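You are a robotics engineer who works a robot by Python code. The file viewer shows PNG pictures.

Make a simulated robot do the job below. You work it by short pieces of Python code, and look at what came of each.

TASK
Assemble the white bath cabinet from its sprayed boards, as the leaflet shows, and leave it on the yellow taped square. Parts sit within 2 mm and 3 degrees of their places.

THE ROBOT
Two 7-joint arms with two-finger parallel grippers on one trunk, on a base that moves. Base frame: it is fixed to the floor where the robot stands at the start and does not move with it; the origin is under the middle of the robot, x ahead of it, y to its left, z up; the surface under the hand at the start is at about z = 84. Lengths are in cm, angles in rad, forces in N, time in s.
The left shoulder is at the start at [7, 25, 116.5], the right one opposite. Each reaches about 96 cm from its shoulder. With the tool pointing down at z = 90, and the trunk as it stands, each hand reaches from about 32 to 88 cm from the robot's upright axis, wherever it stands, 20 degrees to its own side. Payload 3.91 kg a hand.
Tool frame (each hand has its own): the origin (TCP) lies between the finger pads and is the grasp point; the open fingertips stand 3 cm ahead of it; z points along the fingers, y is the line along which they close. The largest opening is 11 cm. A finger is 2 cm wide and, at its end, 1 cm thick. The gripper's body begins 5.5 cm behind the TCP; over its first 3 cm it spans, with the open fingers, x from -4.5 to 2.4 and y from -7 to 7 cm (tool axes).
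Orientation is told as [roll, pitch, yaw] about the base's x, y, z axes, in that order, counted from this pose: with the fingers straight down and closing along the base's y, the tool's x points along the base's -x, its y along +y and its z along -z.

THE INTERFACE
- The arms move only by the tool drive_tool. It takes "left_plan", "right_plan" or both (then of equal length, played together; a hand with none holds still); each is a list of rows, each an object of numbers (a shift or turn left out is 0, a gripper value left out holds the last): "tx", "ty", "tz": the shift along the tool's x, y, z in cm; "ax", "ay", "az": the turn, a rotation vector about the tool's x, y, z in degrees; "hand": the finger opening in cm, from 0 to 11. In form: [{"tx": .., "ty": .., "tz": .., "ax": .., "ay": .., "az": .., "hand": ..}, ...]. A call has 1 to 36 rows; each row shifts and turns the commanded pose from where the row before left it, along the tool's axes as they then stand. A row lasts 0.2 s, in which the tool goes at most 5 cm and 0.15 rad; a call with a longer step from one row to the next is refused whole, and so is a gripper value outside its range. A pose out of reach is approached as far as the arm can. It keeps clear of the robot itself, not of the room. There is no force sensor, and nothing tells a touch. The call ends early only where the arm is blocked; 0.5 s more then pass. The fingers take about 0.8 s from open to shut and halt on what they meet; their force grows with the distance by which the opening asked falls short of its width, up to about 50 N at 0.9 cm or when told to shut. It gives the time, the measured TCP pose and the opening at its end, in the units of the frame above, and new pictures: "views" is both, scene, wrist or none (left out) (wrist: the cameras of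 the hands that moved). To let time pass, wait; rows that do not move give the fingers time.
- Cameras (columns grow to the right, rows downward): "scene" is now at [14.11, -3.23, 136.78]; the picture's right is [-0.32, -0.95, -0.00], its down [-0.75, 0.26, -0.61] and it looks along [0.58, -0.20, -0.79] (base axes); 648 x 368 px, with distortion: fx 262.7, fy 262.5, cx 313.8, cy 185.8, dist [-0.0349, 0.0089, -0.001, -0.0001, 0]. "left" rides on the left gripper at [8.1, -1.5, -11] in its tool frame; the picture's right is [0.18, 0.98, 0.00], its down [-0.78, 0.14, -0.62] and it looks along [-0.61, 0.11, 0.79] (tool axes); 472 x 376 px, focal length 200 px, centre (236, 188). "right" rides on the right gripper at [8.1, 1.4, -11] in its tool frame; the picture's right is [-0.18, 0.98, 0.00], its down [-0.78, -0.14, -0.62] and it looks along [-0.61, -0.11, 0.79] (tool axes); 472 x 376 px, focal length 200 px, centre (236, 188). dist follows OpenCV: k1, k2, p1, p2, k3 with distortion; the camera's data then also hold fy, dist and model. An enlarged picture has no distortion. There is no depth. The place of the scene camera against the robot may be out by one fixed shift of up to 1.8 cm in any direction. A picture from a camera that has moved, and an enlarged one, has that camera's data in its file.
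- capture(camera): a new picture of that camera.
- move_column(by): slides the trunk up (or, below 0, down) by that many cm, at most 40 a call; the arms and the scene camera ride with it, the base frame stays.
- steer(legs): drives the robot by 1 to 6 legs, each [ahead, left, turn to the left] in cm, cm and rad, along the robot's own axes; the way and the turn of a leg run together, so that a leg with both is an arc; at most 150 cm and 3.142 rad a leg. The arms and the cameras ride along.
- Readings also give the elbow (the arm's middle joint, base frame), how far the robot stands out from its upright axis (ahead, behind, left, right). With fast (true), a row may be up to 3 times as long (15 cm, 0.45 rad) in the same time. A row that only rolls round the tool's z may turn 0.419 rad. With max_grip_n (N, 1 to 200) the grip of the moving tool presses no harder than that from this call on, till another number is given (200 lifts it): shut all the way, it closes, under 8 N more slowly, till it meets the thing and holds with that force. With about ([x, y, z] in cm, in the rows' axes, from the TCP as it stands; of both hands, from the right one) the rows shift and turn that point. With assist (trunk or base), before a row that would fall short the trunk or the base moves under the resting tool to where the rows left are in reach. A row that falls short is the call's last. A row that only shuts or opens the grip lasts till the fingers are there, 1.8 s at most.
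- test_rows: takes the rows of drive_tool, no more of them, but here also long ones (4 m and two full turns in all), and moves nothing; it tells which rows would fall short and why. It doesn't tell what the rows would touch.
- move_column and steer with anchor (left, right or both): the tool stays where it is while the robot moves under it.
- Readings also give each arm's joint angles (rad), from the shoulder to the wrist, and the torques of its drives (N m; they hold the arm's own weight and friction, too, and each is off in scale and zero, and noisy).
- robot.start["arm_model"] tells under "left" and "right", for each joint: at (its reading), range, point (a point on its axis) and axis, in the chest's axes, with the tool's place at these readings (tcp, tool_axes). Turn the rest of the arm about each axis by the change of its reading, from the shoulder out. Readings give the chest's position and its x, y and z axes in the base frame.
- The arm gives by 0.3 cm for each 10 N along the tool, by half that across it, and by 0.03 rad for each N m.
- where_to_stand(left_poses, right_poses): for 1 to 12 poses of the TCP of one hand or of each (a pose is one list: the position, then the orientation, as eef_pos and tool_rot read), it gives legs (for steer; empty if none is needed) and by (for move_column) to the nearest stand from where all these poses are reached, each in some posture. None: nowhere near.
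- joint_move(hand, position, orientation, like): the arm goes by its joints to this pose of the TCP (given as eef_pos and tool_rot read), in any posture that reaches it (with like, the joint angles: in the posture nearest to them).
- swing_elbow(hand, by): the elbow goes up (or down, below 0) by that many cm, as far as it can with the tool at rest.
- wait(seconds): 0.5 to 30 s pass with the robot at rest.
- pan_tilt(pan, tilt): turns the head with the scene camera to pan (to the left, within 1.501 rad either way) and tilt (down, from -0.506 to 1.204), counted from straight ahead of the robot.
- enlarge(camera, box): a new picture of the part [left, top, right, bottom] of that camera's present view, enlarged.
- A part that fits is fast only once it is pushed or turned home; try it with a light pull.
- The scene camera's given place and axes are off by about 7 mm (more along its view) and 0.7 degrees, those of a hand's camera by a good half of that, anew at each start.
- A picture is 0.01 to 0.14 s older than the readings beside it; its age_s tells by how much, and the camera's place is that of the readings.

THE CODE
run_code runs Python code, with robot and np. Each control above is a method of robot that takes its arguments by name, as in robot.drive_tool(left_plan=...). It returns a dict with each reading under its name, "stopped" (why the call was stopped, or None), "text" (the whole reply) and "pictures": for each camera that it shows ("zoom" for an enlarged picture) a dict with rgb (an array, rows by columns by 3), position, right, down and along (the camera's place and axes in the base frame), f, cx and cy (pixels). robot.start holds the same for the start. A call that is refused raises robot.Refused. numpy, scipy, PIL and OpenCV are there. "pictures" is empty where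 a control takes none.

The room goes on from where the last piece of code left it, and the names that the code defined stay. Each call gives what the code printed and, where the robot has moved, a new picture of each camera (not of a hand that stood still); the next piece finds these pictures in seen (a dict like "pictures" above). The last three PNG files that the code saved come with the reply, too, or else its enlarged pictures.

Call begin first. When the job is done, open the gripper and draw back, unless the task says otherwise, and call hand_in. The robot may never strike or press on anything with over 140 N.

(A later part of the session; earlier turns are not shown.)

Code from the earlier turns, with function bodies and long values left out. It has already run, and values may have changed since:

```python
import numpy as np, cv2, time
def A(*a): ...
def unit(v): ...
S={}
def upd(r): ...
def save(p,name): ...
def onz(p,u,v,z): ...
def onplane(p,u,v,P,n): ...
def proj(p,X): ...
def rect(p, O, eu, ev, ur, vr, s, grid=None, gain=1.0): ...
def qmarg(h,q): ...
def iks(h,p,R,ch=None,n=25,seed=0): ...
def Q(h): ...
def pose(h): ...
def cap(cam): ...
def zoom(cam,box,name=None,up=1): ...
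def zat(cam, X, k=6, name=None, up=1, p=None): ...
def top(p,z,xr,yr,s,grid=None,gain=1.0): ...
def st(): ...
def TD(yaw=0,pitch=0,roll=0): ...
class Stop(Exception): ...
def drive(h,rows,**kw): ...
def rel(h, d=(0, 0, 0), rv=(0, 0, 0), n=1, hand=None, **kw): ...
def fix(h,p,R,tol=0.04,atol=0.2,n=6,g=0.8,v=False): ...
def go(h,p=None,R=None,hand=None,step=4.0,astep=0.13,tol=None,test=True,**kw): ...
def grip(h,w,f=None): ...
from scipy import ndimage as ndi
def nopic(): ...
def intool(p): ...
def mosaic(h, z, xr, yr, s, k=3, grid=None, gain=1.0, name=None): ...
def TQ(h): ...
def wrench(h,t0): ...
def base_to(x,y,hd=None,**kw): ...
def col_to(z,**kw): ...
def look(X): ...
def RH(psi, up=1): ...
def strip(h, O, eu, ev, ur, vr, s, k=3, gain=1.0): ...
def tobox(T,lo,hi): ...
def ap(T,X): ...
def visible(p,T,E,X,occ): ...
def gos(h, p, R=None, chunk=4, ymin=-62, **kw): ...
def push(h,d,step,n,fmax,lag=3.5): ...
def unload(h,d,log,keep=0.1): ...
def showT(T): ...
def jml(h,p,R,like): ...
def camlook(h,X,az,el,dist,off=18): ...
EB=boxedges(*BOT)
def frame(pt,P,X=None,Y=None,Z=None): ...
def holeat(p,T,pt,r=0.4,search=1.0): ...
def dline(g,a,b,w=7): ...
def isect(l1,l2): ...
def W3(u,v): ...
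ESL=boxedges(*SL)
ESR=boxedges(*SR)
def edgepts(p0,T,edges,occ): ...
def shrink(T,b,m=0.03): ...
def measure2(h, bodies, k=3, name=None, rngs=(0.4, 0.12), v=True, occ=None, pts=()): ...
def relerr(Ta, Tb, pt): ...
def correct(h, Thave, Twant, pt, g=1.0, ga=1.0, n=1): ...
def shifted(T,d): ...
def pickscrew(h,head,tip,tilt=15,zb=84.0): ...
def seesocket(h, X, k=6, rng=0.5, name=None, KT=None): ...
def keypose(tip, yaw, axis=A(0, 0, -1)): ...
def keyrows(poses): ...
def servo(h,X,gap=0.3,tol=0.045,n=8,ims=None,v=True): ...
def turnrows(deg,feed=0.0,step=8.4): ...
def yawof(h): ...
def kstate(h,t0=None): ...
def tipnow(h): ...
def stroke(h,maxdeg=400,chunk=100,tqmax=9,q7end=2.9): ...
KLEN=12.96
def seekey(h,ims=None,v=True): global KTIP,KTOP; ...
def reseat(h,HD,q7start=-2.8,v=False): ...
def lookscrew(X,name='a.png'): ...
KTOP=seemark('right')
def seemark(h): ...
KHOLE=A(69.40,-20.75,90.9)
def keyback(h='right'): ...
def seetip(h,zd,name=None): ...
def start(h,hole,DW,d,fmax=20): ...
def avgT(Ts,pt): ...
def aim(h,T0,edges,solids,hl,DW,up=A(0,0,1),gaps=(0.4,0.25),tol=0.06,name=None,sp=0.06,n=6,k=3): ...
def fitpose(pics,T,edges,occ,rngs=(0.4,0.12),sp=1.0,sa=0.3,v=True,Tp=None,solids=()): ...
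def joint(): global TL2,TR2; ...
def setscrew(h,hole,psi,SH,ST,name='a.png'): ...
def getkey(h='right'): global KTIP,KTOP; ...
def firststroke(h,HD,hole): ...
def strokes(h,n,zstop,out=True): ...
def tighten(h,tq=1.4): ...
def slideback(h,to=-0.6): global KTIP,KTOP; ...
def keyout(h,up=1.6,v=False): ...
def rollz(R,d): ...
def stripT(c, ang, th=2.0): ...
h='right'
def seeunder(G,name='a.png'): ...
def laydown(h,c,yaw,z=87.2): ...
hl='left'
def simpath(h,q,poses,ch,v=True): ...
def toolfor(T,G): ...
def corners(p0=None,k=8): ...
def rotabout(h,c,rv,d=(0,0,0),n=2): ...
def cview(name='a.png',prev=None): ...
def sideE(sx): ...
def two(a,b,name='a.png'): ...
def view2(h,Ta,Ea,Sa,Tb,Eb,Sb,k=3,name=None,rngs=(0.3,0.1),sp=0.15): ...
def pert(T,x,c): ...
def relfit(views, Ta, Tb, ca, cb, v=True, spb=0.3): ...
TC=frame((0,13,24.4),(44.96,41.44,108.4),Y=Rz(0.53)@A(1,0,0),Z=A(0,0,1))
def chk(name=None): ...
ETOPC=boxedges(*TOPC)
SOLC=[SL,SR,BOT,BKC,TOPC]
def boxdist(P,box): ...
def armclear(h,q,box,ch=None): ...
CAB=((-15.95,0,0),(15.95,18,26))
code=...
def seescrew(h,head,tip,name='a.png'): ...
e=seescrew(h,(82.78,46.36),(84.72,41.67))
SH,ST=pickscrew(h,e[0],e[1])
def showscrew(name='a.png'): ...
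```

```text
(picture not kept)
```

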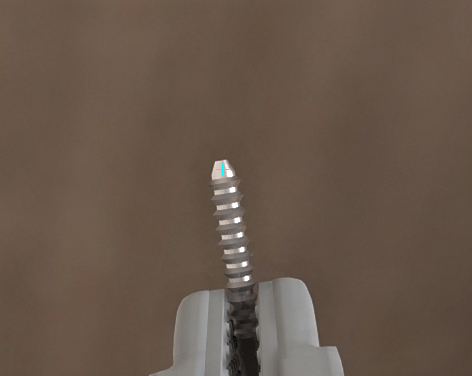

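```python
nopic()
gos(h,A(76,50,115),TD(95)); gos(h,A(64,60,127),TD(70)); base_to(-16,62,0); col_to(145); look(A(42,48,108)); st()
ECT=[e for e in ETOPC if '+Z' in e[4]]+[e for e in ETOPC if e[4] in('-Y-Z',)]+[e for e in ESL if e[4] in('-X-Y','-X+Y')]+[e for e in ESR if e[4] in('+X-Y','+X+Y')]
def seehole(h,T,sx,name='a.png'):
    hl_=A(sx*15.15,6,26); (T,),p=measure2(h,[(T,ECT,SOLC,0.2,0.3)],rngs=(0.3,0.1),pts=[ap(T,hl_)])
    z=zat(h,ap(T,hl_),5); uv=holeat(z,T,hl_,0.5); Hc=None if uv is None else onz(z,uv[0],uv[1],ap(T,hl_)[2]); print('hole model',ap(T,hl_).round(2),'seen',None if Hc is None else Hc.round(2))
    X=ap(T,hl_); im=top(z,X[2],(X[0]-1.5,X[0]+1.5),(X[1]-1.5,X[1]+1.5),100); cv2.circle(im,(150,150),50,(255,0,0),1); save(im,name); return T
P,R=camlook(h,ap(TC,(-15.15,6,26))+A(1.5,-2.5,0),15,62,20,off=26); gos(h,P,R); st()
T=seehole(h,TC,-1); showT(T)
ax=unit(ST-SH); tl=np.degrees(np.arctan2(ax[2],ax[0])); hole=ap(T,(-15.15,6,26))
for psi in(0,20,40):
    RS=TD(psi,-(90-tl)); print(psi); simpath(h,Q(h),[pose(h),(hole+A(0,0,10)-RS@ST-RS[:,2]*2,TD(psi,-40)),(hole+A(0,0,7)-RS@ST,RS),(hole+A(0,0,-1.9)-RS@ST,RS)],None)
```

```text
left [ 43.21  95.92 133.88] rpy [ 0.3 -0.1 -0.1] open 4.0 q [ 1.58  0.96 -1.37  1.72  1.6  -1.77  0.75] elb [ 15. 119. 146.]
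right [ 37.48  28.14 131.99] rpy [-0.1 -0.1 30.2] open 0.52 q [ 1.5   1.1  -1.31  1.93  1.6  -1.76  0.3 ] elb [ 11.   3. 144.]
base [-16.2  62.4   0.3] chestz 145.02 t 2332.1
left [ 43.42  95.99 133.78] rpy [ 0.2 -0.1 -0.1] open 4.0 q [ 1.58  0.96 -1.37  1.72  1.6  -1.77  0.75] elb [ 15. 119. 146.]
right [ 39.43  52.44 116.77] rpy [ 0.1 -1.9 15.2] open 0.52 q [ 1.3   0.57 -1.48  1.83  1.31 -1.56  0.98] elb [ 25.  18. 136.]
base [-16.2  62.4   0.3] chestz 144.98 t 2336.2
fit shift [0.05 0.08 0.11] turn [-0.41  0.22 -0.1 ] -Y+Z:87/0.005 +Y+Z:78/0.010 -X+Z:54/0.006 +X+Z:8/0.006 -Y-Z:86/0.005 -X-Y:40/0.007
hole model [ 37.89  56.61 110.03] seen [ 37.82  56.56 110.03]
o [31.91 41.23 84.17] X [ 0.007 -1.     0.007] Y [ 1.     0.007 -0.004] Z [0.004 0.007 1.   ]
0
[ 33.3  56.5 124.8] [ 1.57  0.5  -1.75  2.28  0.77 -1.6   1.83] marg 0.23 err 0.00
[ 35.2  56.5 121.2] [ 0.87  0.52 -1.48  2.25 -0.36 -1.7   1.45] marg 0.21 err 0.00
[ 35.2  56.5 112.3] [ 0.45  0.48 -1.23  2.09 -0.64 -1.41  1.32] marg 0.33 err 0.00
20
[ 33.6  55.  124.8] [ 1.39  0.7  -1.57  2.33  0.71 -1.4   1.35] marg 0.18 err 0.00
[ 35.4  55.6 121.2] [ 0.78  0.72 -1.35  2.31 -0.28 -1.2   1.3 ] marg 0.15 err 0.00
[ 35.4  55.6 112.3] [ 0.52  0.69 -1.27  2.15 -0.49 -1.01  1.32] marg 0.28 err 0.00
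40
[ 34.4  53.6 124.8] [ 1.27  0.84 -1.42  2.3   0.88 -1.14  0.83] marg 0.22 err 0.00
[ 35.9  54.8 121.2] [ 0.67  0.86 -1.15  2.27  0.02 -0.67  0.99] marg 0.19 err 0.00
[ 35.9  54.8 112.3] [ 0.46  0.8  -1.1   2.11 -0.19 -0.51  1.01] marg 0.32 err 0.00
at 2336 s; pictures: scene, right, left, n.png, a.png
```

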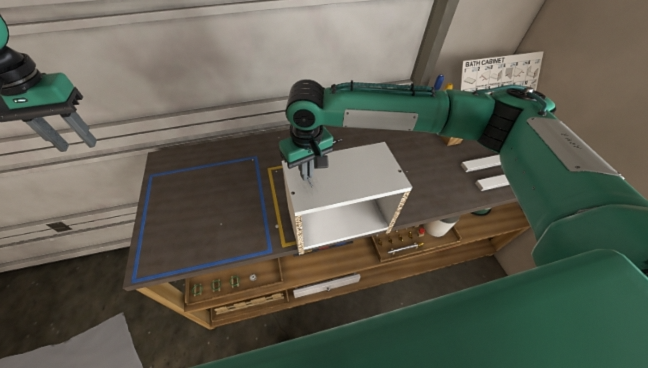

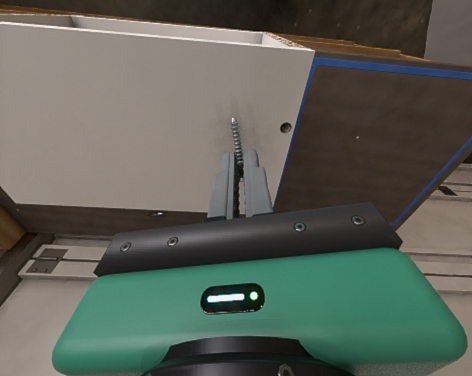

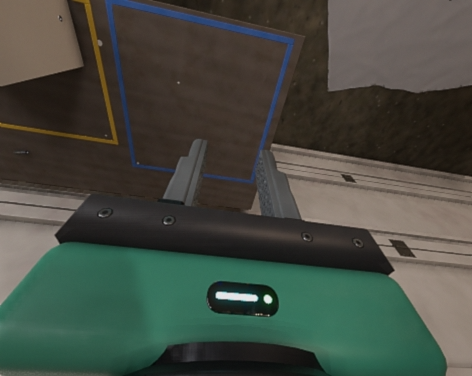

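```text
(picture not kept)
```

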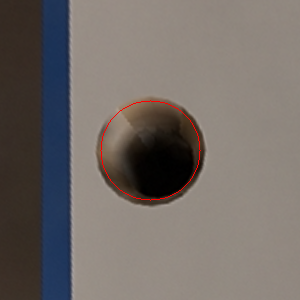

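```python
nopic()
HOL=A(37.87,56.6,110.0)
base_to(-19.5,62.4,0.3)
setscrew(h,HOL,20,SH,ST); st()
```

```text
push 0.19/1 0.42/1 0.71/1 0.95/1 1.22/1 1.45/3 1.73/3 1.91/2 2.27/3 2.29/5 2.39/11
tip depth 1.7918617888607287
left [ 40.14  96.01 133.84] rpy [ 0.2 -0.1 -0.1] open 4.0 q [ 1.58  0.96 -1.37  1.72  1.6  -1.77  0.75] elb [ 12. 119. 145.]
right [ 32.41  54.56 121.33] rpy [ -0.3 -73.1  20.5] open 2.43 q [ 1.    0.76 -1.58  2.32 -0.28 -1.23  1.48] elb [ 13.  11. 129.]
base [-18.9  61.8   0.6] chestz 144.95 t 2356.9
at 2357 s; pictures: scene, right, left, n.png, a.png
```

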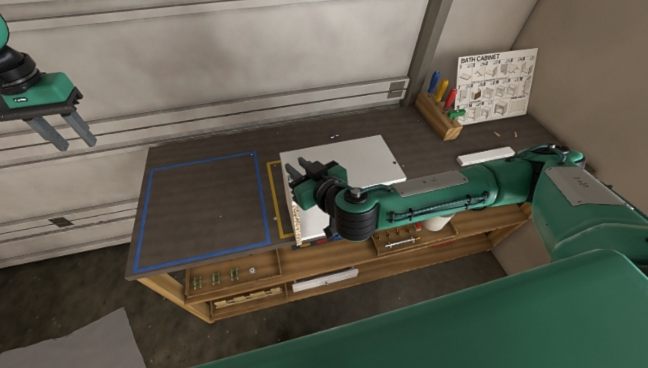

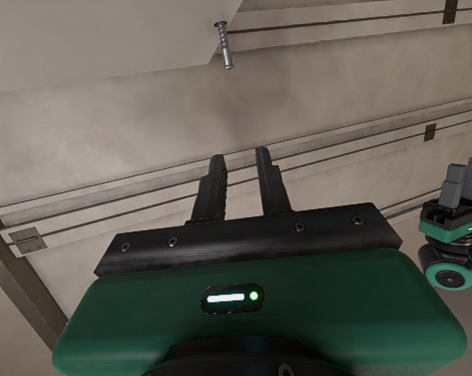

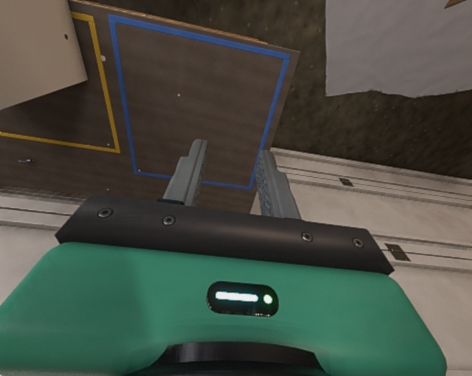

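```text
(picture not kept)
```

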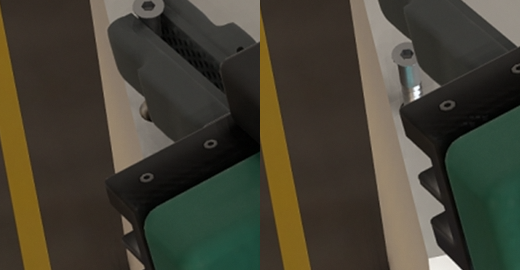

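```python
nopic()
gos(h,A(33,48,128),TD(25,-45)); gos(h,A(36,30,132),TD(35),hand=4)
base_to(1,47,35); col_to(139); look(A(75,35,90)); st()
gos(h,A(76,36,110),TD(100)); gos(h,A(79.5,33.2,94),TD(100,15)); e=seescrew(h,(79.65,31.9),(80.55,26.95),'b.png'); print(armclear(h,Q(h),tobox(TC,*CAB)))
if np.linalg.norm(e[0]-A(79.65,31.9))<0.5:
    SH,ST=pickscrew(h,e[0],e[1]); print(SH,ST); showscrew()
```

```text
left [ 30.39 108.71 127.64] rpy [ 0.3 -0.2 34. ] open 4.0 q [ 1.54  0.96 -1.33  1.72  1.58 -1.78  0.75] elb [ -6. 112. 139.]
right [ 64.08  51.99 125.62] rpy [ 0.2 -0.2 68.9] open 4.08 q [ 1.59  1.05 -1.45  1.88  1.62 -1.69  0.24] elb [ 57.  16. 140.]
base [ 0.2 47.5 34.4] chestz 139.3 t 2367.3
screw [79.61 31.95] [80.64 27.05] len 5.12
(np.float64(23.3), np.float64(19.7), array([ 55.,  15., 130.]))
grip 0.52 off [ 0.01 -0.1   0.13]
[-1.66221665  0.07        2.46138597] [3.12073401 0.07       3.93334097]
at 2381 s; pictures: scene, right, left, n.png, b.png, a.png
```

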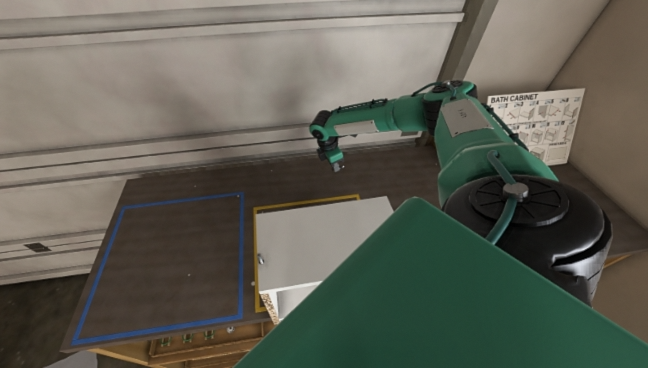

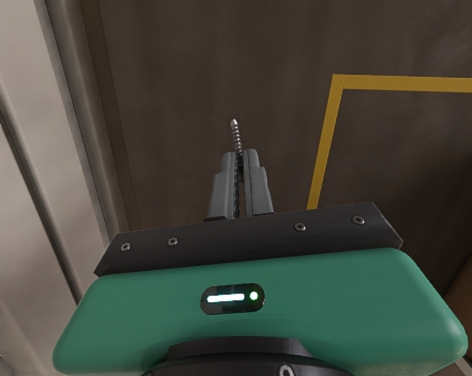

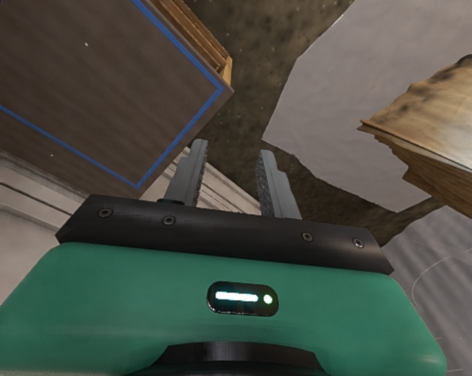

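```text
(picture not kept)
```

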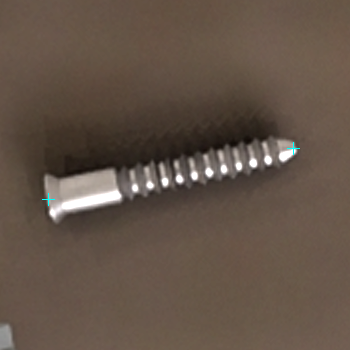

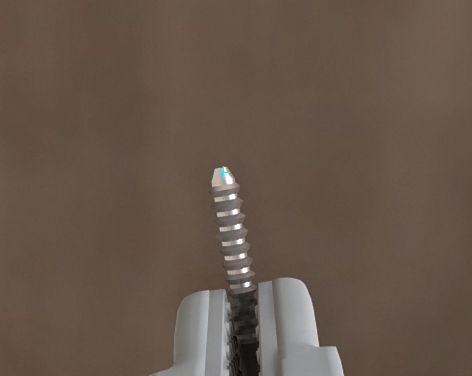

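```python
nopic()
gos(h,A(74,34,114),TD(95)); gos(h,A(64,44,127),TD(80)); base_to(-12,41.5,0); col_to(145); look(A(42,35,108)); st()
P,R=camlook(h,A(41,25.5,108),80,20,28,off=26); gos(h,P+A(0,0,6),R); gos(h,P,R)
(T,),p=measure2(h,[(TC,ECT,SOLC,0.2,0.3)],rngs=(0.3,0.1))
im=strip(h,ap(T,(15.95,0,0)),T[1][:,1],-T[1][:,2],(-1,19),(-27,-22),45,k=4,gain=1.1); save(im,'b.png')
P,R=camlook(h,ap(TC,(15.15,6,26))+A(2,2,0),60,62,20,off=26); gos(h,P+A(0,0,4),R); gos(h,P,R)
T=seehole(h,TC,1,'c.png'); showT(T); HOR=ap(T,(15.15,6,26))
```

```text
left [ 47.24  75.1  133.26] rpy [ 0.3 -0.3  0. ] open 4.0 q [ 1.54  0.96 -1.32  1.72  1.57 -1.79  0.75] elb [ 19.  98. 144.]
right [ 38.64   2.53 132.29] rpy [ 0.1 -0.1 46. ] open 0.48 q [ 1.49  1.24 -1.29  1.97  1.62 -1.76 -0.06] elb [ 10. -21. 144.]
base [-12.5  41.5   0.6] chestz 144.64 t 2392.0
fit shift [ 0.11 -0.08 -0.03] turn [-0.06 -0.11 -0.24] -Y+Z:127/0.002 +Y+Z:14/0.008 -X+Z:36/0.003 +X+Z:42/0.005 +X-Y:70/0.005 +X+Y:97/0.005
fit shift [-0.02 -0.17 -0.03] turn [-0.22 -0.13 -0.19] -Y+Z:65/0.003 +Y+Z:18/0.002 +X+Z:71/0.004 +X-Y:97/0.005 +X+Y:97/0.002
hole model [ 38.06  26.09 109.97] seen [ 38.    26.07 109.97]
o [32.03 41.11 83.9 ] X [ 0.006 -1.     0.004] Y [1.    0.006 0.002] Z [-0.002  0.004  1.   ]
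at 2401 s; pictures: scene, right, left, n.png, b.png, c.png
```

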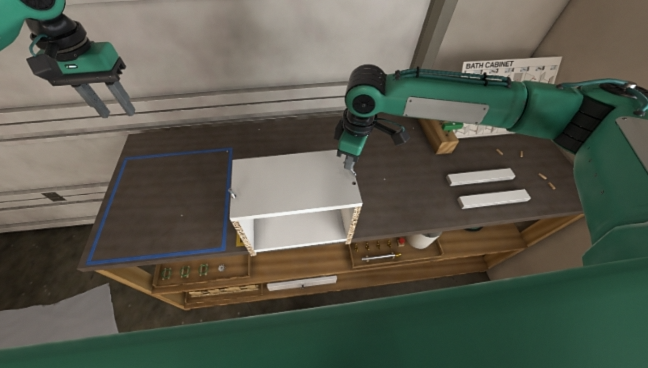

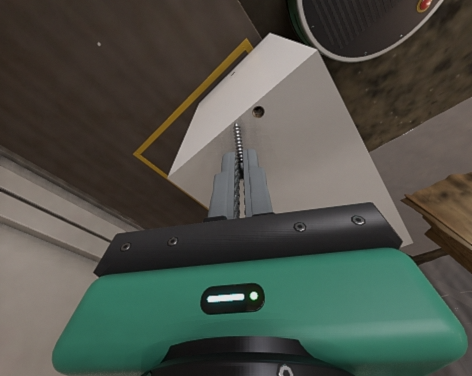

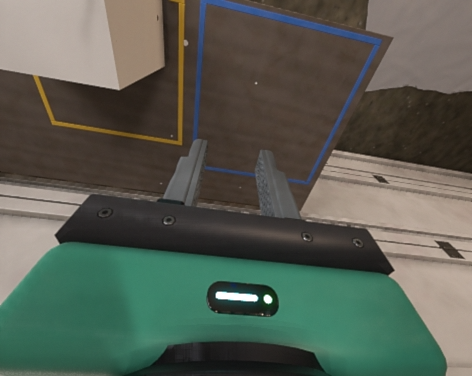

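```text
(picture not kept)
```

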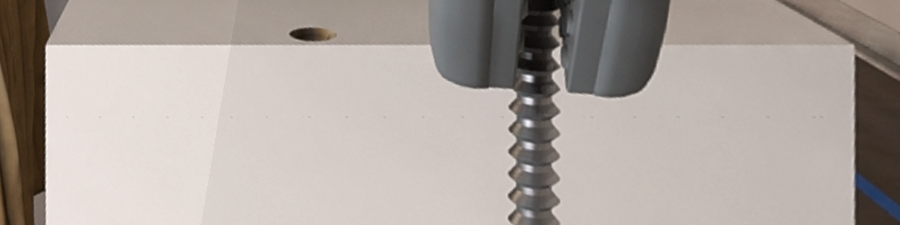

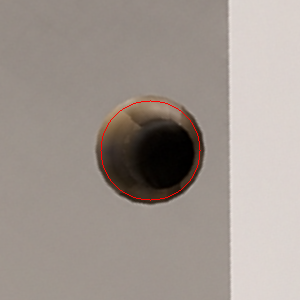

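```python
nopic()
HOR=A(38.06,26.12,110.0)
setscrew(h,HOR,65,SH,ST)
gos(h,A(40,14,126),TD(50,-35)); gos(h,A(46,6,128),TD(10),hand=9.6)
base_to(-1,10,-10); col_to(138); look(A(65,-15,90)); st()
```

```text
push 0.46/-1 0.58/0 0.91/0 0.94/7 0.87/12
tip depth 0.2174024597301525
Traceback (most recent call last):
  File "code205", line 3, in <module>
    setscrew(h,HOR,65,SH,ST)
    ~~~~~~~~^^^^^^^^^^^^^^^^
Stop: screw not in
at 2414 s; pictures: scene, right, n.png, a.png
```

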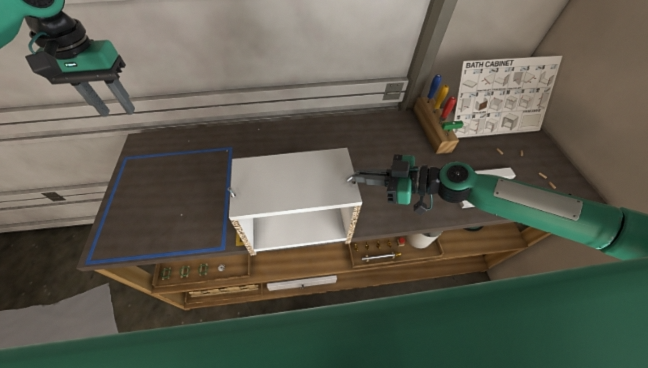

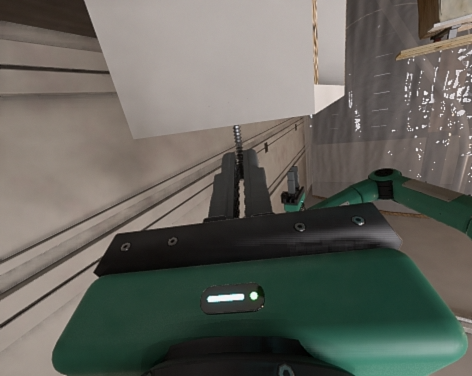

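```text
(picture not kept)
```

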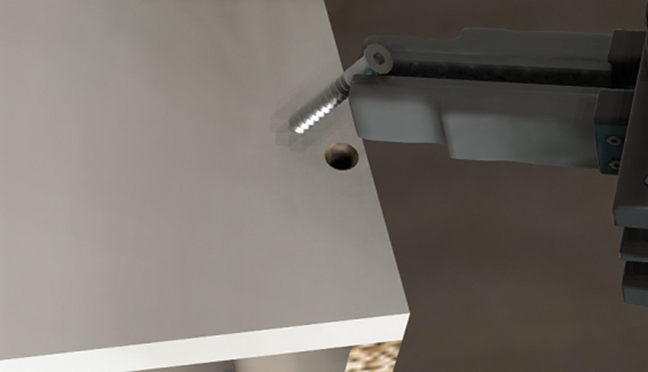

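```python
nopic()
rel(h,(0,0,2.2),n=3); showscrew('b.png'); Tt=cap(h)['tool']
P,R=camlook(hl,ap(Tt,(SH+ST)/2),-25,15,24,off=18); print(P); st()
z=zat('scene',ap(Tt,(SH+ST)/2),10,'a.png')
```

```text
[ 29.85732651  31.03111111 120.73577133]
left [ 47.18  75.11 133.16] rpy [ 0.3 -0.3  0. ] open 4.0 q [ 1.53  0.96 -1.32  1.72  1.57 -1.79  0.75] elb [ 19.  98. 144.]
right [ 36.9   23.5  115.75] rpy [  0.2 -72.8  64.7] open 0.48 q [ 0.52  1.17 -1.04  2.09  2.22 -0.26 -1.26] elb [  5. -20. 130.]
base [-12.5  41.5   0.6] chestz 144.79 t 2415.3
at 2415 s; pictures: scene, right, n.png, b.png, a.png
```

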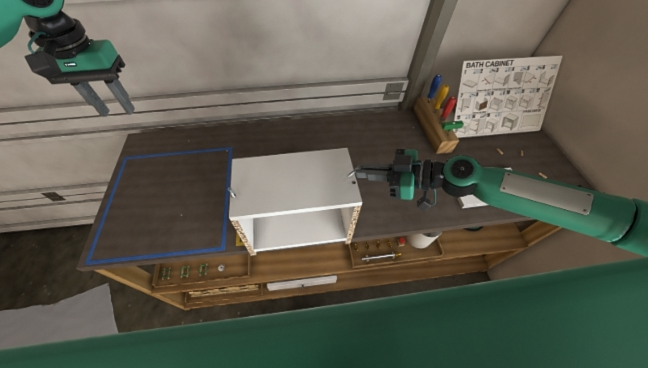

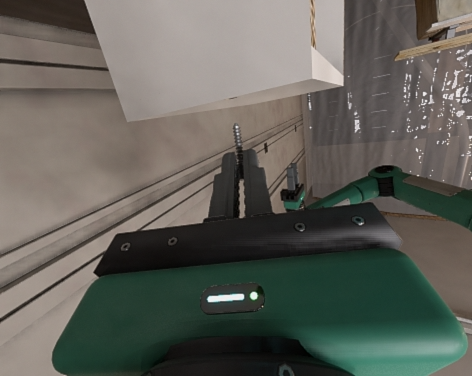

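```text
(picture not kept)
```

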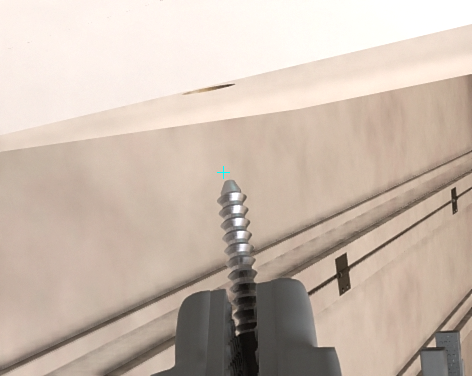

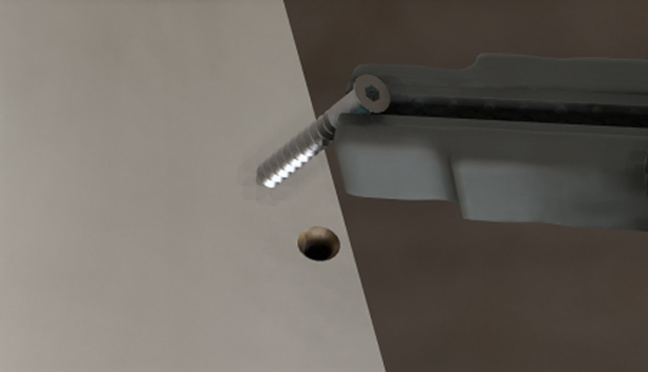

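```python
nopic()
rel(h,(0,0,2),n=2); Tt=cap(h)['tool']; X=ap(Tt,(SH+ST)/2)
P,R=camlook(hl,X,-62,15,31,off=18); print(P)
gos(hl,A(36,58,130),TD(-55,-40),hand=9); gos(hl,P,R); st()
z=zat(hl,X,6); im=rect(z,ap(Tt,(0,0.12,0)),Tt[1][:,2],Tt[1][:,0],(-1,7),(-3,5),90,None,1.3)
for a in range(-1,8):
    for b in range(-3,6): cv2.drawMarker(im,(int((a+1)*90),int((b+3)*90)),(0,255,255),cv2.MARKER_CROSS,6,1)
for Xp in(SH,ST): cv2.circle(im,(int((Xp[2]+1)*90),int((Xp[0]+3)*90)),5,(255,0,0),1)
save(im,'a.png')
```

```text
[ 31.23297729  40.86098056 124.65789907]
left [ 31.13  40.5  124.61] rpy [  0.2 -57.  -62.2] open 9.03 q [ 0.99  0.71 -1.31  2.38  0.65 -0.91  0.61] elb [ 21.  91. 128.]
right [ 36.9   23.3  117.77] rpy [  0.5 -73.1  64.7] open 0.48 q [ 0.57  1.19 -1.07  2.12  2.18 -0.25 -1.19] elb [  5. -20. 132.]
base [-12.5  41.5   0.6] chestz 144.84 t 2422.1
at 2422 s; pictures: scene, right, left, n.png, a.png
```

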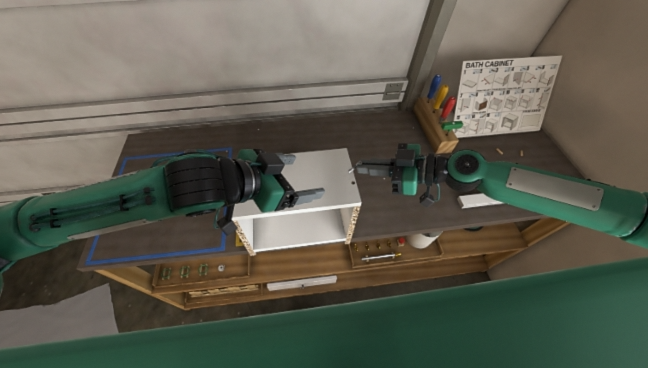

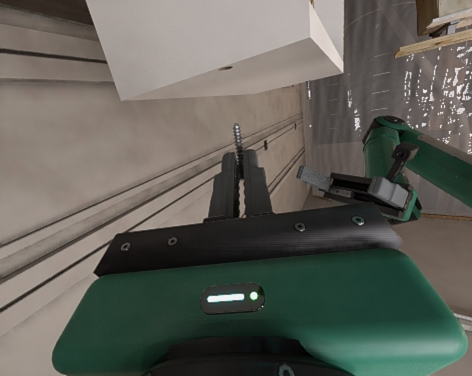

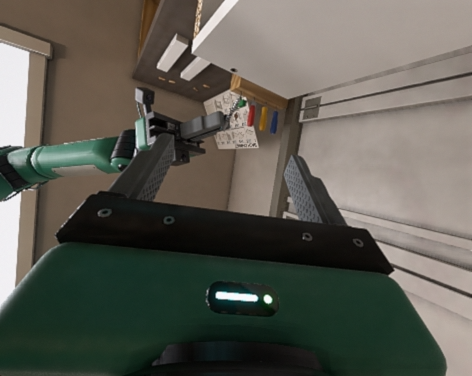

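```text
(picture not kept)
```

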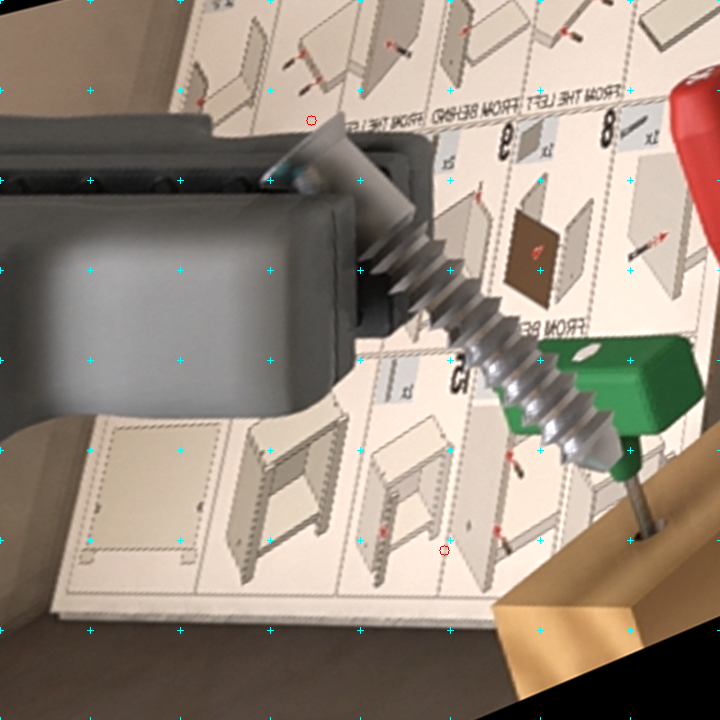

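```python
nopic()
z=intool(zoom(h,[185,75,290,175])); tp=onplane(z,231,184,A(2.15,0,0),A(1,0,0)); print(tp)
ST=A(2.15,tp[1],0.5*(tp[2]+5.5)); SH=ST-A(3.48,0,3.47); SH[1]=0.1
RS=TD(65,-45)
go(h,HOR+A(0,0,3)-RS@ST,RS,step=1.5,astep=0.08); go(h,HOR+A(0,0,0.6)-RS@ST,RS,step=1,tol=0.08)
def both(X,k=(5,9)):
    ims=[]
    for c,kk in zip(('right','left'),k):
        z=zat(c,X,kk); im=np.clip(z['rgb']*1.2,0,255).astype(np.uint8)
        for dz in(0,0.3,0.6,3,5): u=proj(z,X+A(0,0,dz)); cv2.circle(im,(int(u[0]),int(u[1])),2,(255,0,0),-1)
        ims.append(im[::-1,::-1])
    save(np.hstack(ims),'a.png')
both(HOR)
```

```text
[2.15       0.0343872  5.84534206]
at 2428 s; pictures: scene, right, n.png, a.png
```

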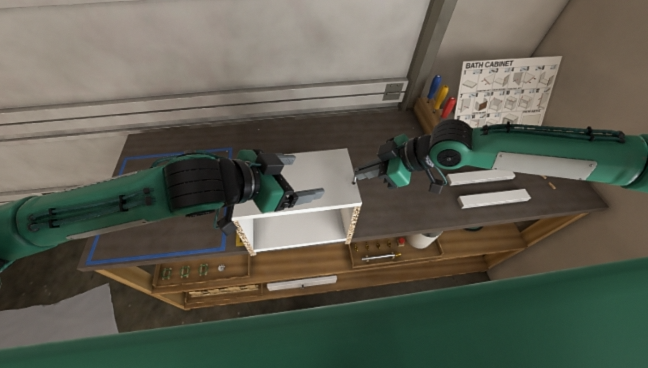

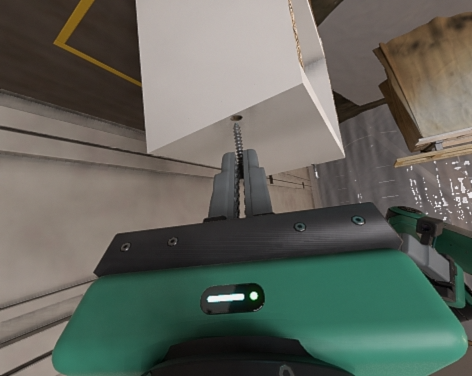

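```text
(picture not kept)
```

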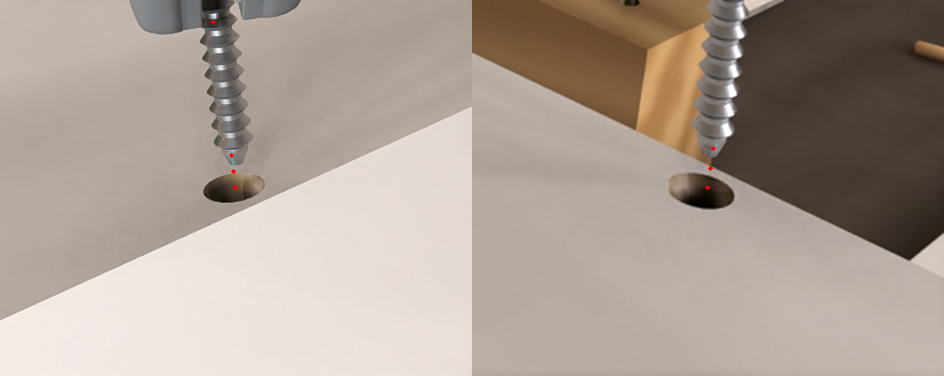

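```python
nopic()
rel(h,(0.05,-0.03,0))
log=push(h,(0,0,-1),0.25,12,6,lag=0.4); dep=HOR[2]-ap(pose(h),ST)[2]; print('tip depth',dep); unload(h,(0,0,-1),log); both(HOR)
```

```text
push 0.25/1 0.26/2 0.66/-0 0.72/2 1.10/4 1.52/1 1.77/2 1.83/1 2.13/3 2.31/6
tip depth 1.8472951734887886
at 2434 s; pictures: scene, right, n.png, a.png
```

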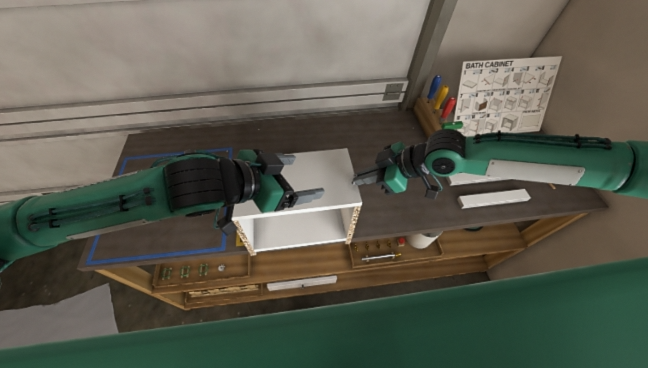

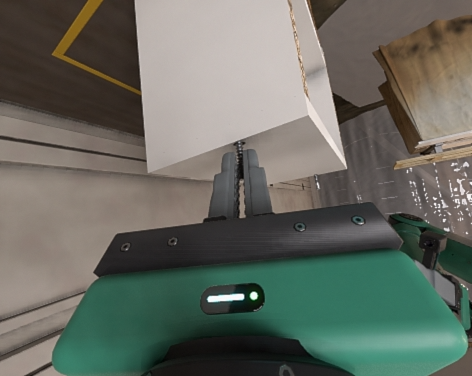

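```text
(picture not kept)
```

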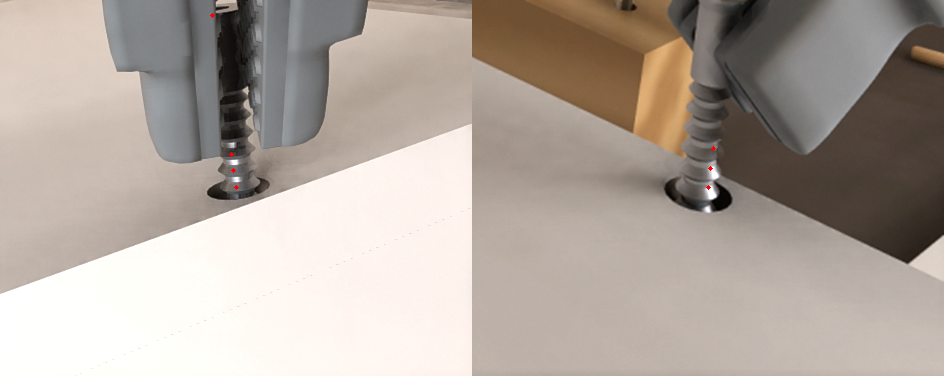

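```python
nopic()
grip(h,2.5); rel(h,-RS[:,2]*3,n=3); rel(h,(0,0,6),n=2); both(HOR,(3,6))
gos(hl,A(36,60,134),TD(-40,-35)); gos(hl,A(42,76,136),TD(0),hand=4)
gos(h,A(44,6,128),TD(10),hand=9.6)
base_to(-1,10,-10); col_to(138); look(A(65,-15,90)); st()
getkey(); ims=[]; seekey(h,ims); seekey(h,ims); save(np.hstack(ims),'b.png'); st()
```

```text
left [ 59.01  33.12 128.77] rpy [  0.2  -0.3 -11.1] open 4.01 q [ 1.47  1.04 -1.18  1.87  1.6  -1.87  0.82] elb [ 38.  62. 137.]
right [ 47.32 -35.57 120.62] rpy [-0.5 -0.2 -1.1] open 9.62 q [ 1.57  1.09 -1.53  1.85  1.57 -1.61  0.6 ] elb [ 15. -54. 139.]
base [ -0.8   9.4 -10.6] chestz 138.13 t 2451.3
key [ 69.09 -20.4   97.46] angle 0.8 0.06
7.53
 key top [-0.04  0.05  2.78] mark 0.922 tip [-0.25 -0.43 15.74] 0.42 0.65
 key top [-0.04  0.05  2.78] mark 0.922 tip [-0.28 -0.56 15.74] 0.52 0.67
left [ 58.92  33.17 128.65] rpy [  0.1  -0.3 -11.1] open 4.01 q [ 1.48  1.04 -1.18  1.87  1.61 -1.88  0.82] elb [ 38.  62. 137.]
right [ 68.88 -20.53 108.22] rpy [-0.1 -0.5  1. ] open 7.48 q [ 1.42  0.4  -1.57  1.09  1.47 -1.44  0.49] elb [ 35. -36. 132.]
base [ -0.8   9.4 -10.6] chestz 137.95 t 2466.5
at 2466 s; pictures: scene, right, left, n.png, a.png, b.png
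```

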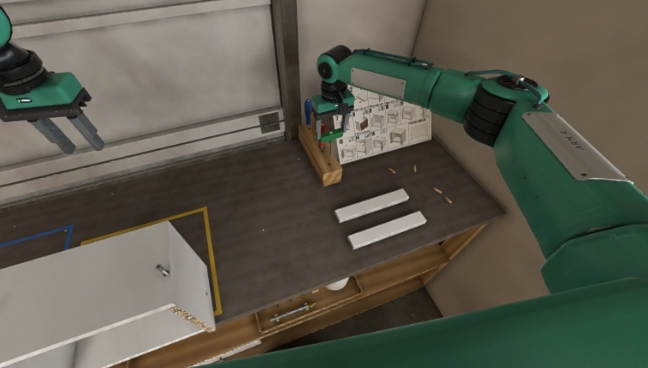

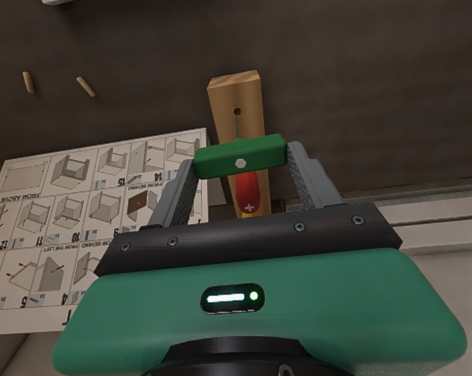

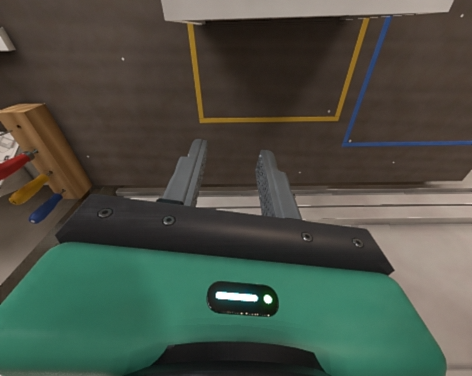

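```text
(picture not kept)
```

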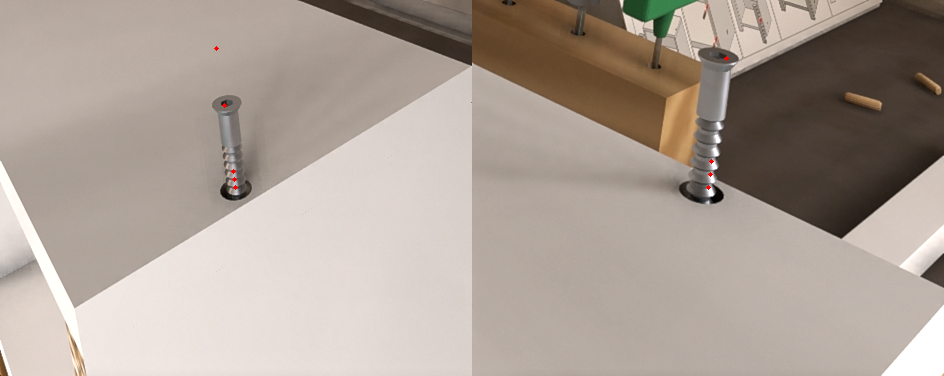

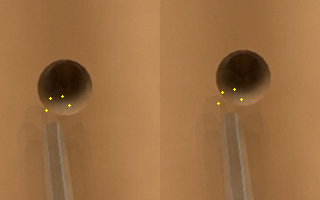

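```python
nopic()
KTIP=A(-0.75,-0.4,15.74); ims=[]; seekey(h,ims); seekey(h,ims); save(np.hstack(ims),'b.png'); print(tipnow(h),S['right_opening'])
z=zat('scene',A(69.3,-20.6,97),7,'a.png')
z=zat(h,KHOLE,7); im=top(z,90.9,(67.5,71.5),(-22.7,-18.7),80,grid=1); save(im,'c.png')
```

```text
key top [-0.04  0.05  2.78] mark 0.922 tip [-0.69 -0.6  15.74] 0.64 0.48
 key top [-0.04  0.05  2.79] mark 0.922 tip [-0.69 -0.62 15.75] 0.67 0.52
[ 69.70182704 -21.16781068  92.51291609] 7.48
at 2466 s; pictures: b.png, a.png, c.png
```

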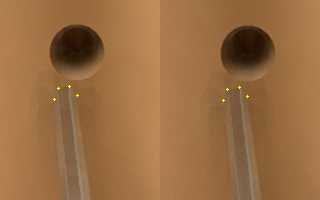

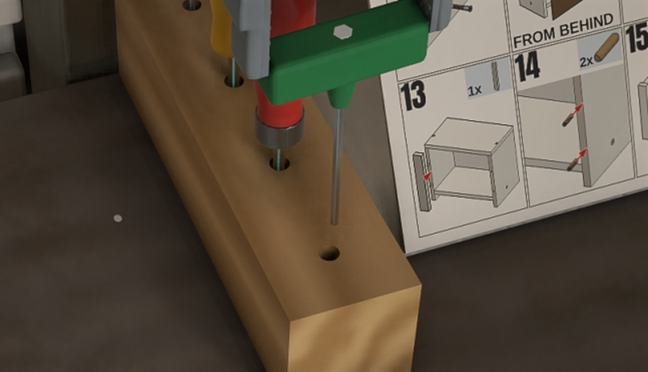

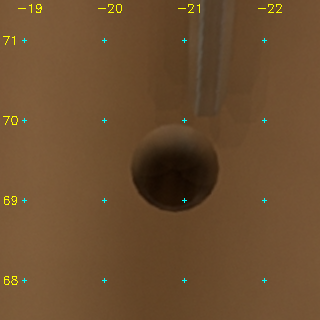

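```python
nopic()
KHOLE=A(69.4,-20.86,90.9)
go(h,*keypose(KHOLE+A(0,0,0.8),0),step=1,astep=0.04,tol=0.06); print(tipnow(h))
t0=TQ(h); rel(h,(0,0,-2.0),n=4); F=wrench(h,t0); print(F.round(1))
if F[2]<-6: raise Stop('rack')
rel(h,(0,0,85.2-tipnow(h)[2]),n=6); log=push(h,(0,0,-1),0.2,8,6,lag=0.3); print('tip',tipnow(h).round(2)); unload(h,(0,0,-1),log,0)
top_=ap(cap(h)['tool'],KTOP); print(top_)
grip(h,9.0); go(h,A(top_[0],top_[1],100.5),TD(0),step=1,tol=0.1)
z=zat(h,A(69.3,-20.6,97.46),3); im=top(z,97.46,(66,73),(-26,-15),60,grid=1); save(im,'a.png'); st()
```

```text
[ 69.58381912 -20.91442533  91.78007967]
[ 0.4 -1.2  0.4]
push 0.06/1 0.32/0 0.55/0 0.82/0 0.86/0 1.06/2 1.05/4
tip [ 69.52 -20.88  84.24]
[ 69.62632817 -20.84865436  97.16677655]
left [ 58.9   33.18 128.65] rpy [  0.1  -0.3 -11.1] open 4.01 q [ 1.48  1.04 -1.18  1.87  1.61 -1.88  0.82] elb [ 38.  62. 137.]
right [ 69.58 -20.88 100.45] rpy [-0.2 -0.1 -0. ] open 8.99 q [ 1.32  0.34 -1.6   0.96  1.44 -1.34  0.44] elb [ 36. -35. 128.]
base [ -0.8   9.4 -10.6] chestz 137.7 t 2479.6
at 2480 s; pictures: scene, right, n.png, a.png
```

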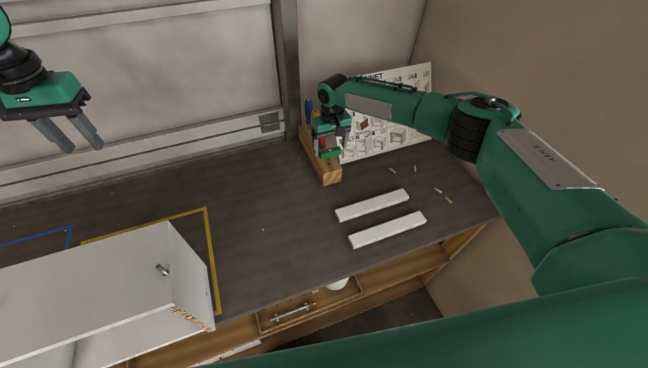

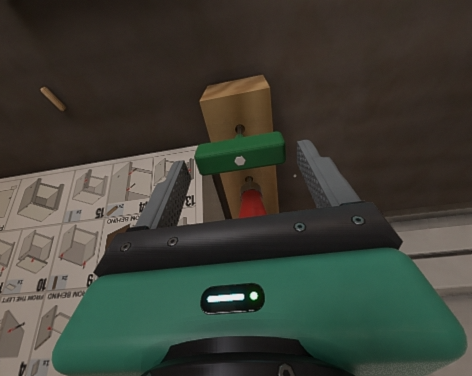

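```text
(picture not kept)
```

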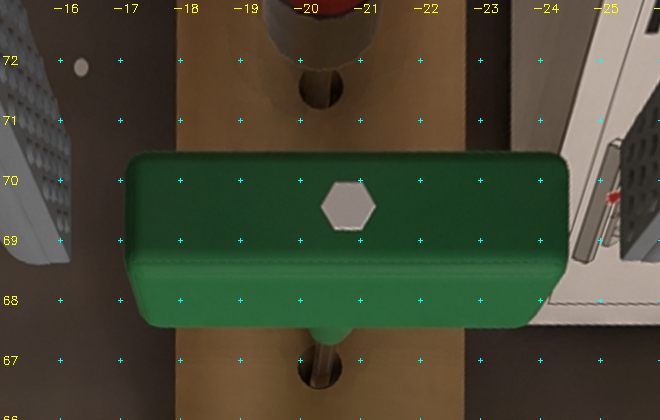

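```python
nopic()
KP=A(69.58,-20.8,97.0); go(h,KP+A(0,0,0.8),TD(0),step=1.2); fix(h,KP,TD(0),tol=0.07,atol=0.3)
drive(h,[dict(hand=0),dict(),dict(),dict()],max_grip_n=200); print(S['right_opening']); upd(robot.wait(seconds=1)); print(S['right_opening'])
KTOP=A(0,0.06,-0.4); KTOP=seemark(h); print(KTOP); t0=TQ(h)
for i in range(4):
    rel(h,(0,0,0.5 if i<2 else 2),n=3); print(seemark(h).round(2),wrench(h,t0).round(1),S['right_opening'])
rel(h,(0,0,6),n=5); KTIP=A(KTOP[0]-0.1,0,KTOP[2]+KLEN); ims=[]; seekey(h,ims); seekey(h,ims); save(np.hstack(ims),'b.png')
```

```text
7.53
7.53
[ 0.         0.0488481 -0.2050064]
[ 0.    0.05 -0.2 ] [-0.6  0.7  1. ] 7.53
[ 0.    0.05 -0.2 ] [-1.   0.3  1.9] 7.53
[ 0.    0.05 -0.2 ] [-0.8  0.7  1.1] 7.53
[ 0.    0.05 -0.2 ] [-1.1  0.3  2.5] 7.53
 key top [ 0.    0.05 -0.2 ] mark 0.919 tip [ 0.09 -0.1  12.76] 0.64 0.57
 key top [ 0.    0.05 -0.2 ] mark 0.919 tip [ 0.09 -0.1  12.76] 0.63 0.57
at 2490 s; pictures: scene, right, n.png, b.png
```

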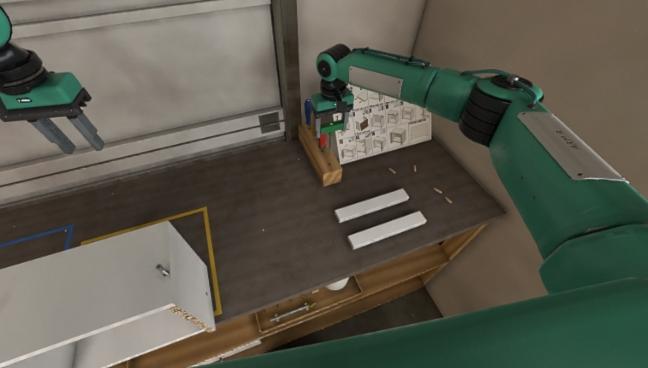

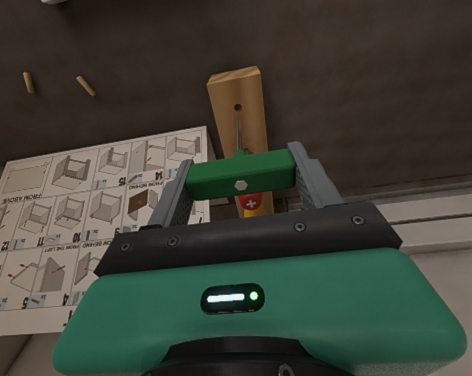

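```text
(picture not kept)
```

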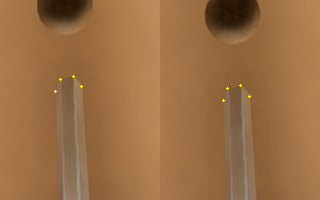

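```python
nopic()
gos(h,A(62,-20,122),TD(0)); gos(h,A(48,-28,128),TD(0)); col_to(145)
base_to(-15,50,0); look(A(42,41,108)); st()
RHd=RH(0.5,1)
print([(q.round(2).tolist(),round(qmarg(hl,q),2)) for q in iks(hl,A(33.5,56.5,97),RHd,n=20)[:4]])
RHd2=TD(0.5,-70)
simpath(hl,Q(hl),[pose(hl),(A(26,68,122),TD(0,-40)),(A(24,56.5,104),RHd2),(A(33.3,56.5,100),RHd2)],None)
```

```text
left [ 39.51  84.43 135.21] rpy [ 0.1 -0.3 -0.5] open 4.01 q [ 1.43  1.04 -1.15  1.88  1.59 -1.88  0.82] elb [ 13. 109. 143.]
right [ 39.6   22.32 134.39] rpy [ 0.1  0.  10.5] open 7.53 q [ 1.62  0.96 -1.41  1.9   1.66 -1.75  0.77] elb [ 16.  -6. 147.]
base [-15.   50.5   0.1] chestz 145.3 t 2500.2
[([-0.01, 0.27, -0.93, 1.6, 1.57, 0.95, 1.82], 0.67), ([0.46, 0.41, -1.6, 1.6, -1.14, -1.44, -1.21], 0.57), ([-0.15, 0.15, -0.71, 1.6, -1.76, -0.75, -1.3], 0.55), ([-0.29, -0.07, -0.43, 1.6, 0.97, 0.49, 2.03], 0.33)]
[ 26.  68. 122.] [ 0.45  0.53 -0.75  2.46  0.22 -1.96  0.95] marg 0.05 err 5.86
[ 24.   56.5 104. ] [-0.29  0.26 -0.84  2.09 -1.09 -0.98  1.14] marg 0.05 err 4.70
[ 33.3  56.5 100. ] [-0.05  0.26 -0.84  1.86 -0.95 -0.96  1.23] marg 0.49 err 0.00
at 2500 s; pictures: scene, right, left, n.png
```

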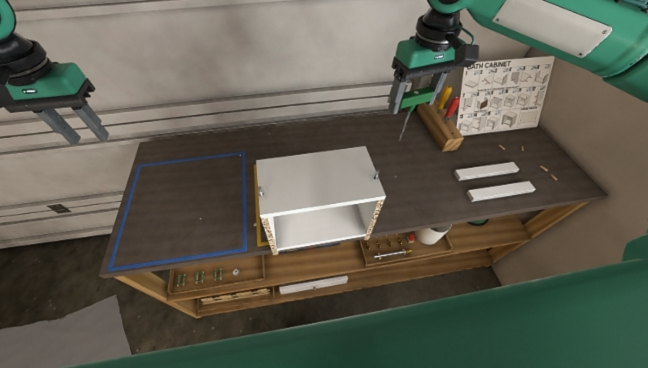

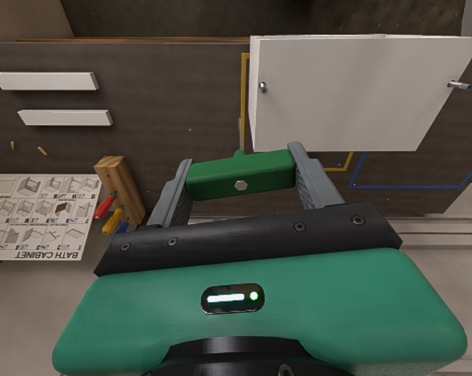

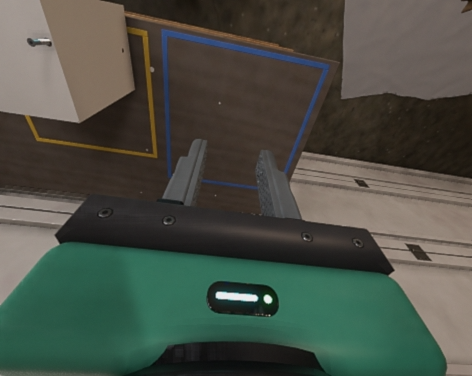

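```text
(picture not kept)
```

```python
nopic()
gos(hl,A(36,80,112),TD(0,-40)); gos(hl,A(24,72,102),TD(0,-75)); gos(hl,A(22,57.5,105),TD(0,-68),hand=6); st()
ECF=[e for e in ESL if e[4] in('-X-Y','+X-Y','-Y-Z')]+[e for e in ETOPC if e[4] in('-Y+Z','-X-Y')]+[e for e in EB if e[4] in('-Y+Z','-Y-Z')]
(T,),p=measure2(hl,[(TC,ECF,SOLC,0.2,0.3)],rngs=(0.3,0.1),name='a.png'); showT(T)
im=strip(hl,ap(T,(-15.15,0,0)),T[1][:,2],T[1][:,0],(-1,27),(-2,2),34,k=4,gain=1.2)
for zz in range(0,27): cv2.line(im,(int((zz+1)*34),0),(int((zz+1)*34),12 if zz%5 else 25),(255,255,0),1)
save(im,'b.png')
```

```text
left [ 21.89  57.6  105.15] rpy [  0.3 -68.3   0. ] open 6.02 q [ 0.34  0.55 -1.56  2.17 -0.85 -1.6   1.53] elb [  3.  95. 112.]
right [ 39.63  22.34 134.48] rpy [ 0.2  0.  10.5] open 7.53 q [ 1.62  0.96 -1.41  1.9   1.66 -1.74  0.77] elb [ 16.  -6. 147.]
base [-15.   50.5   0.1] chestz 145.35 t 2506.2
fit shift [-0.1   0.11 -0.07] turn [0.11 0.06 0.02] -X-Y:70/0.004 +X-Y:61/0.007 -Y+Z:6/0.000
o [31.85 41.46 83.91] X [ 0.01  -1.    -0.002] Y [ 1.     0.01  -0.001] Z [ 0.001 -0.002  1.   ]
at 2506 s; pictures: scene, left, n.png, a.png, b.png
```

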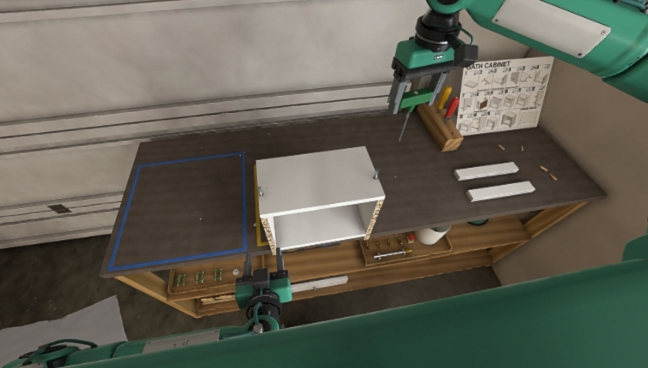

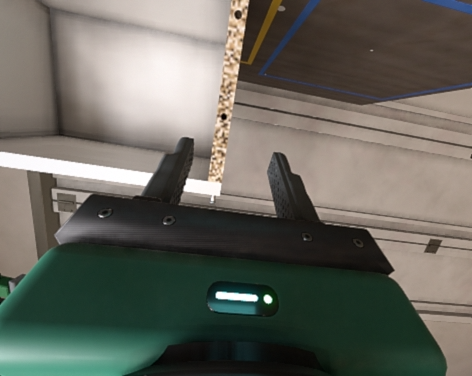

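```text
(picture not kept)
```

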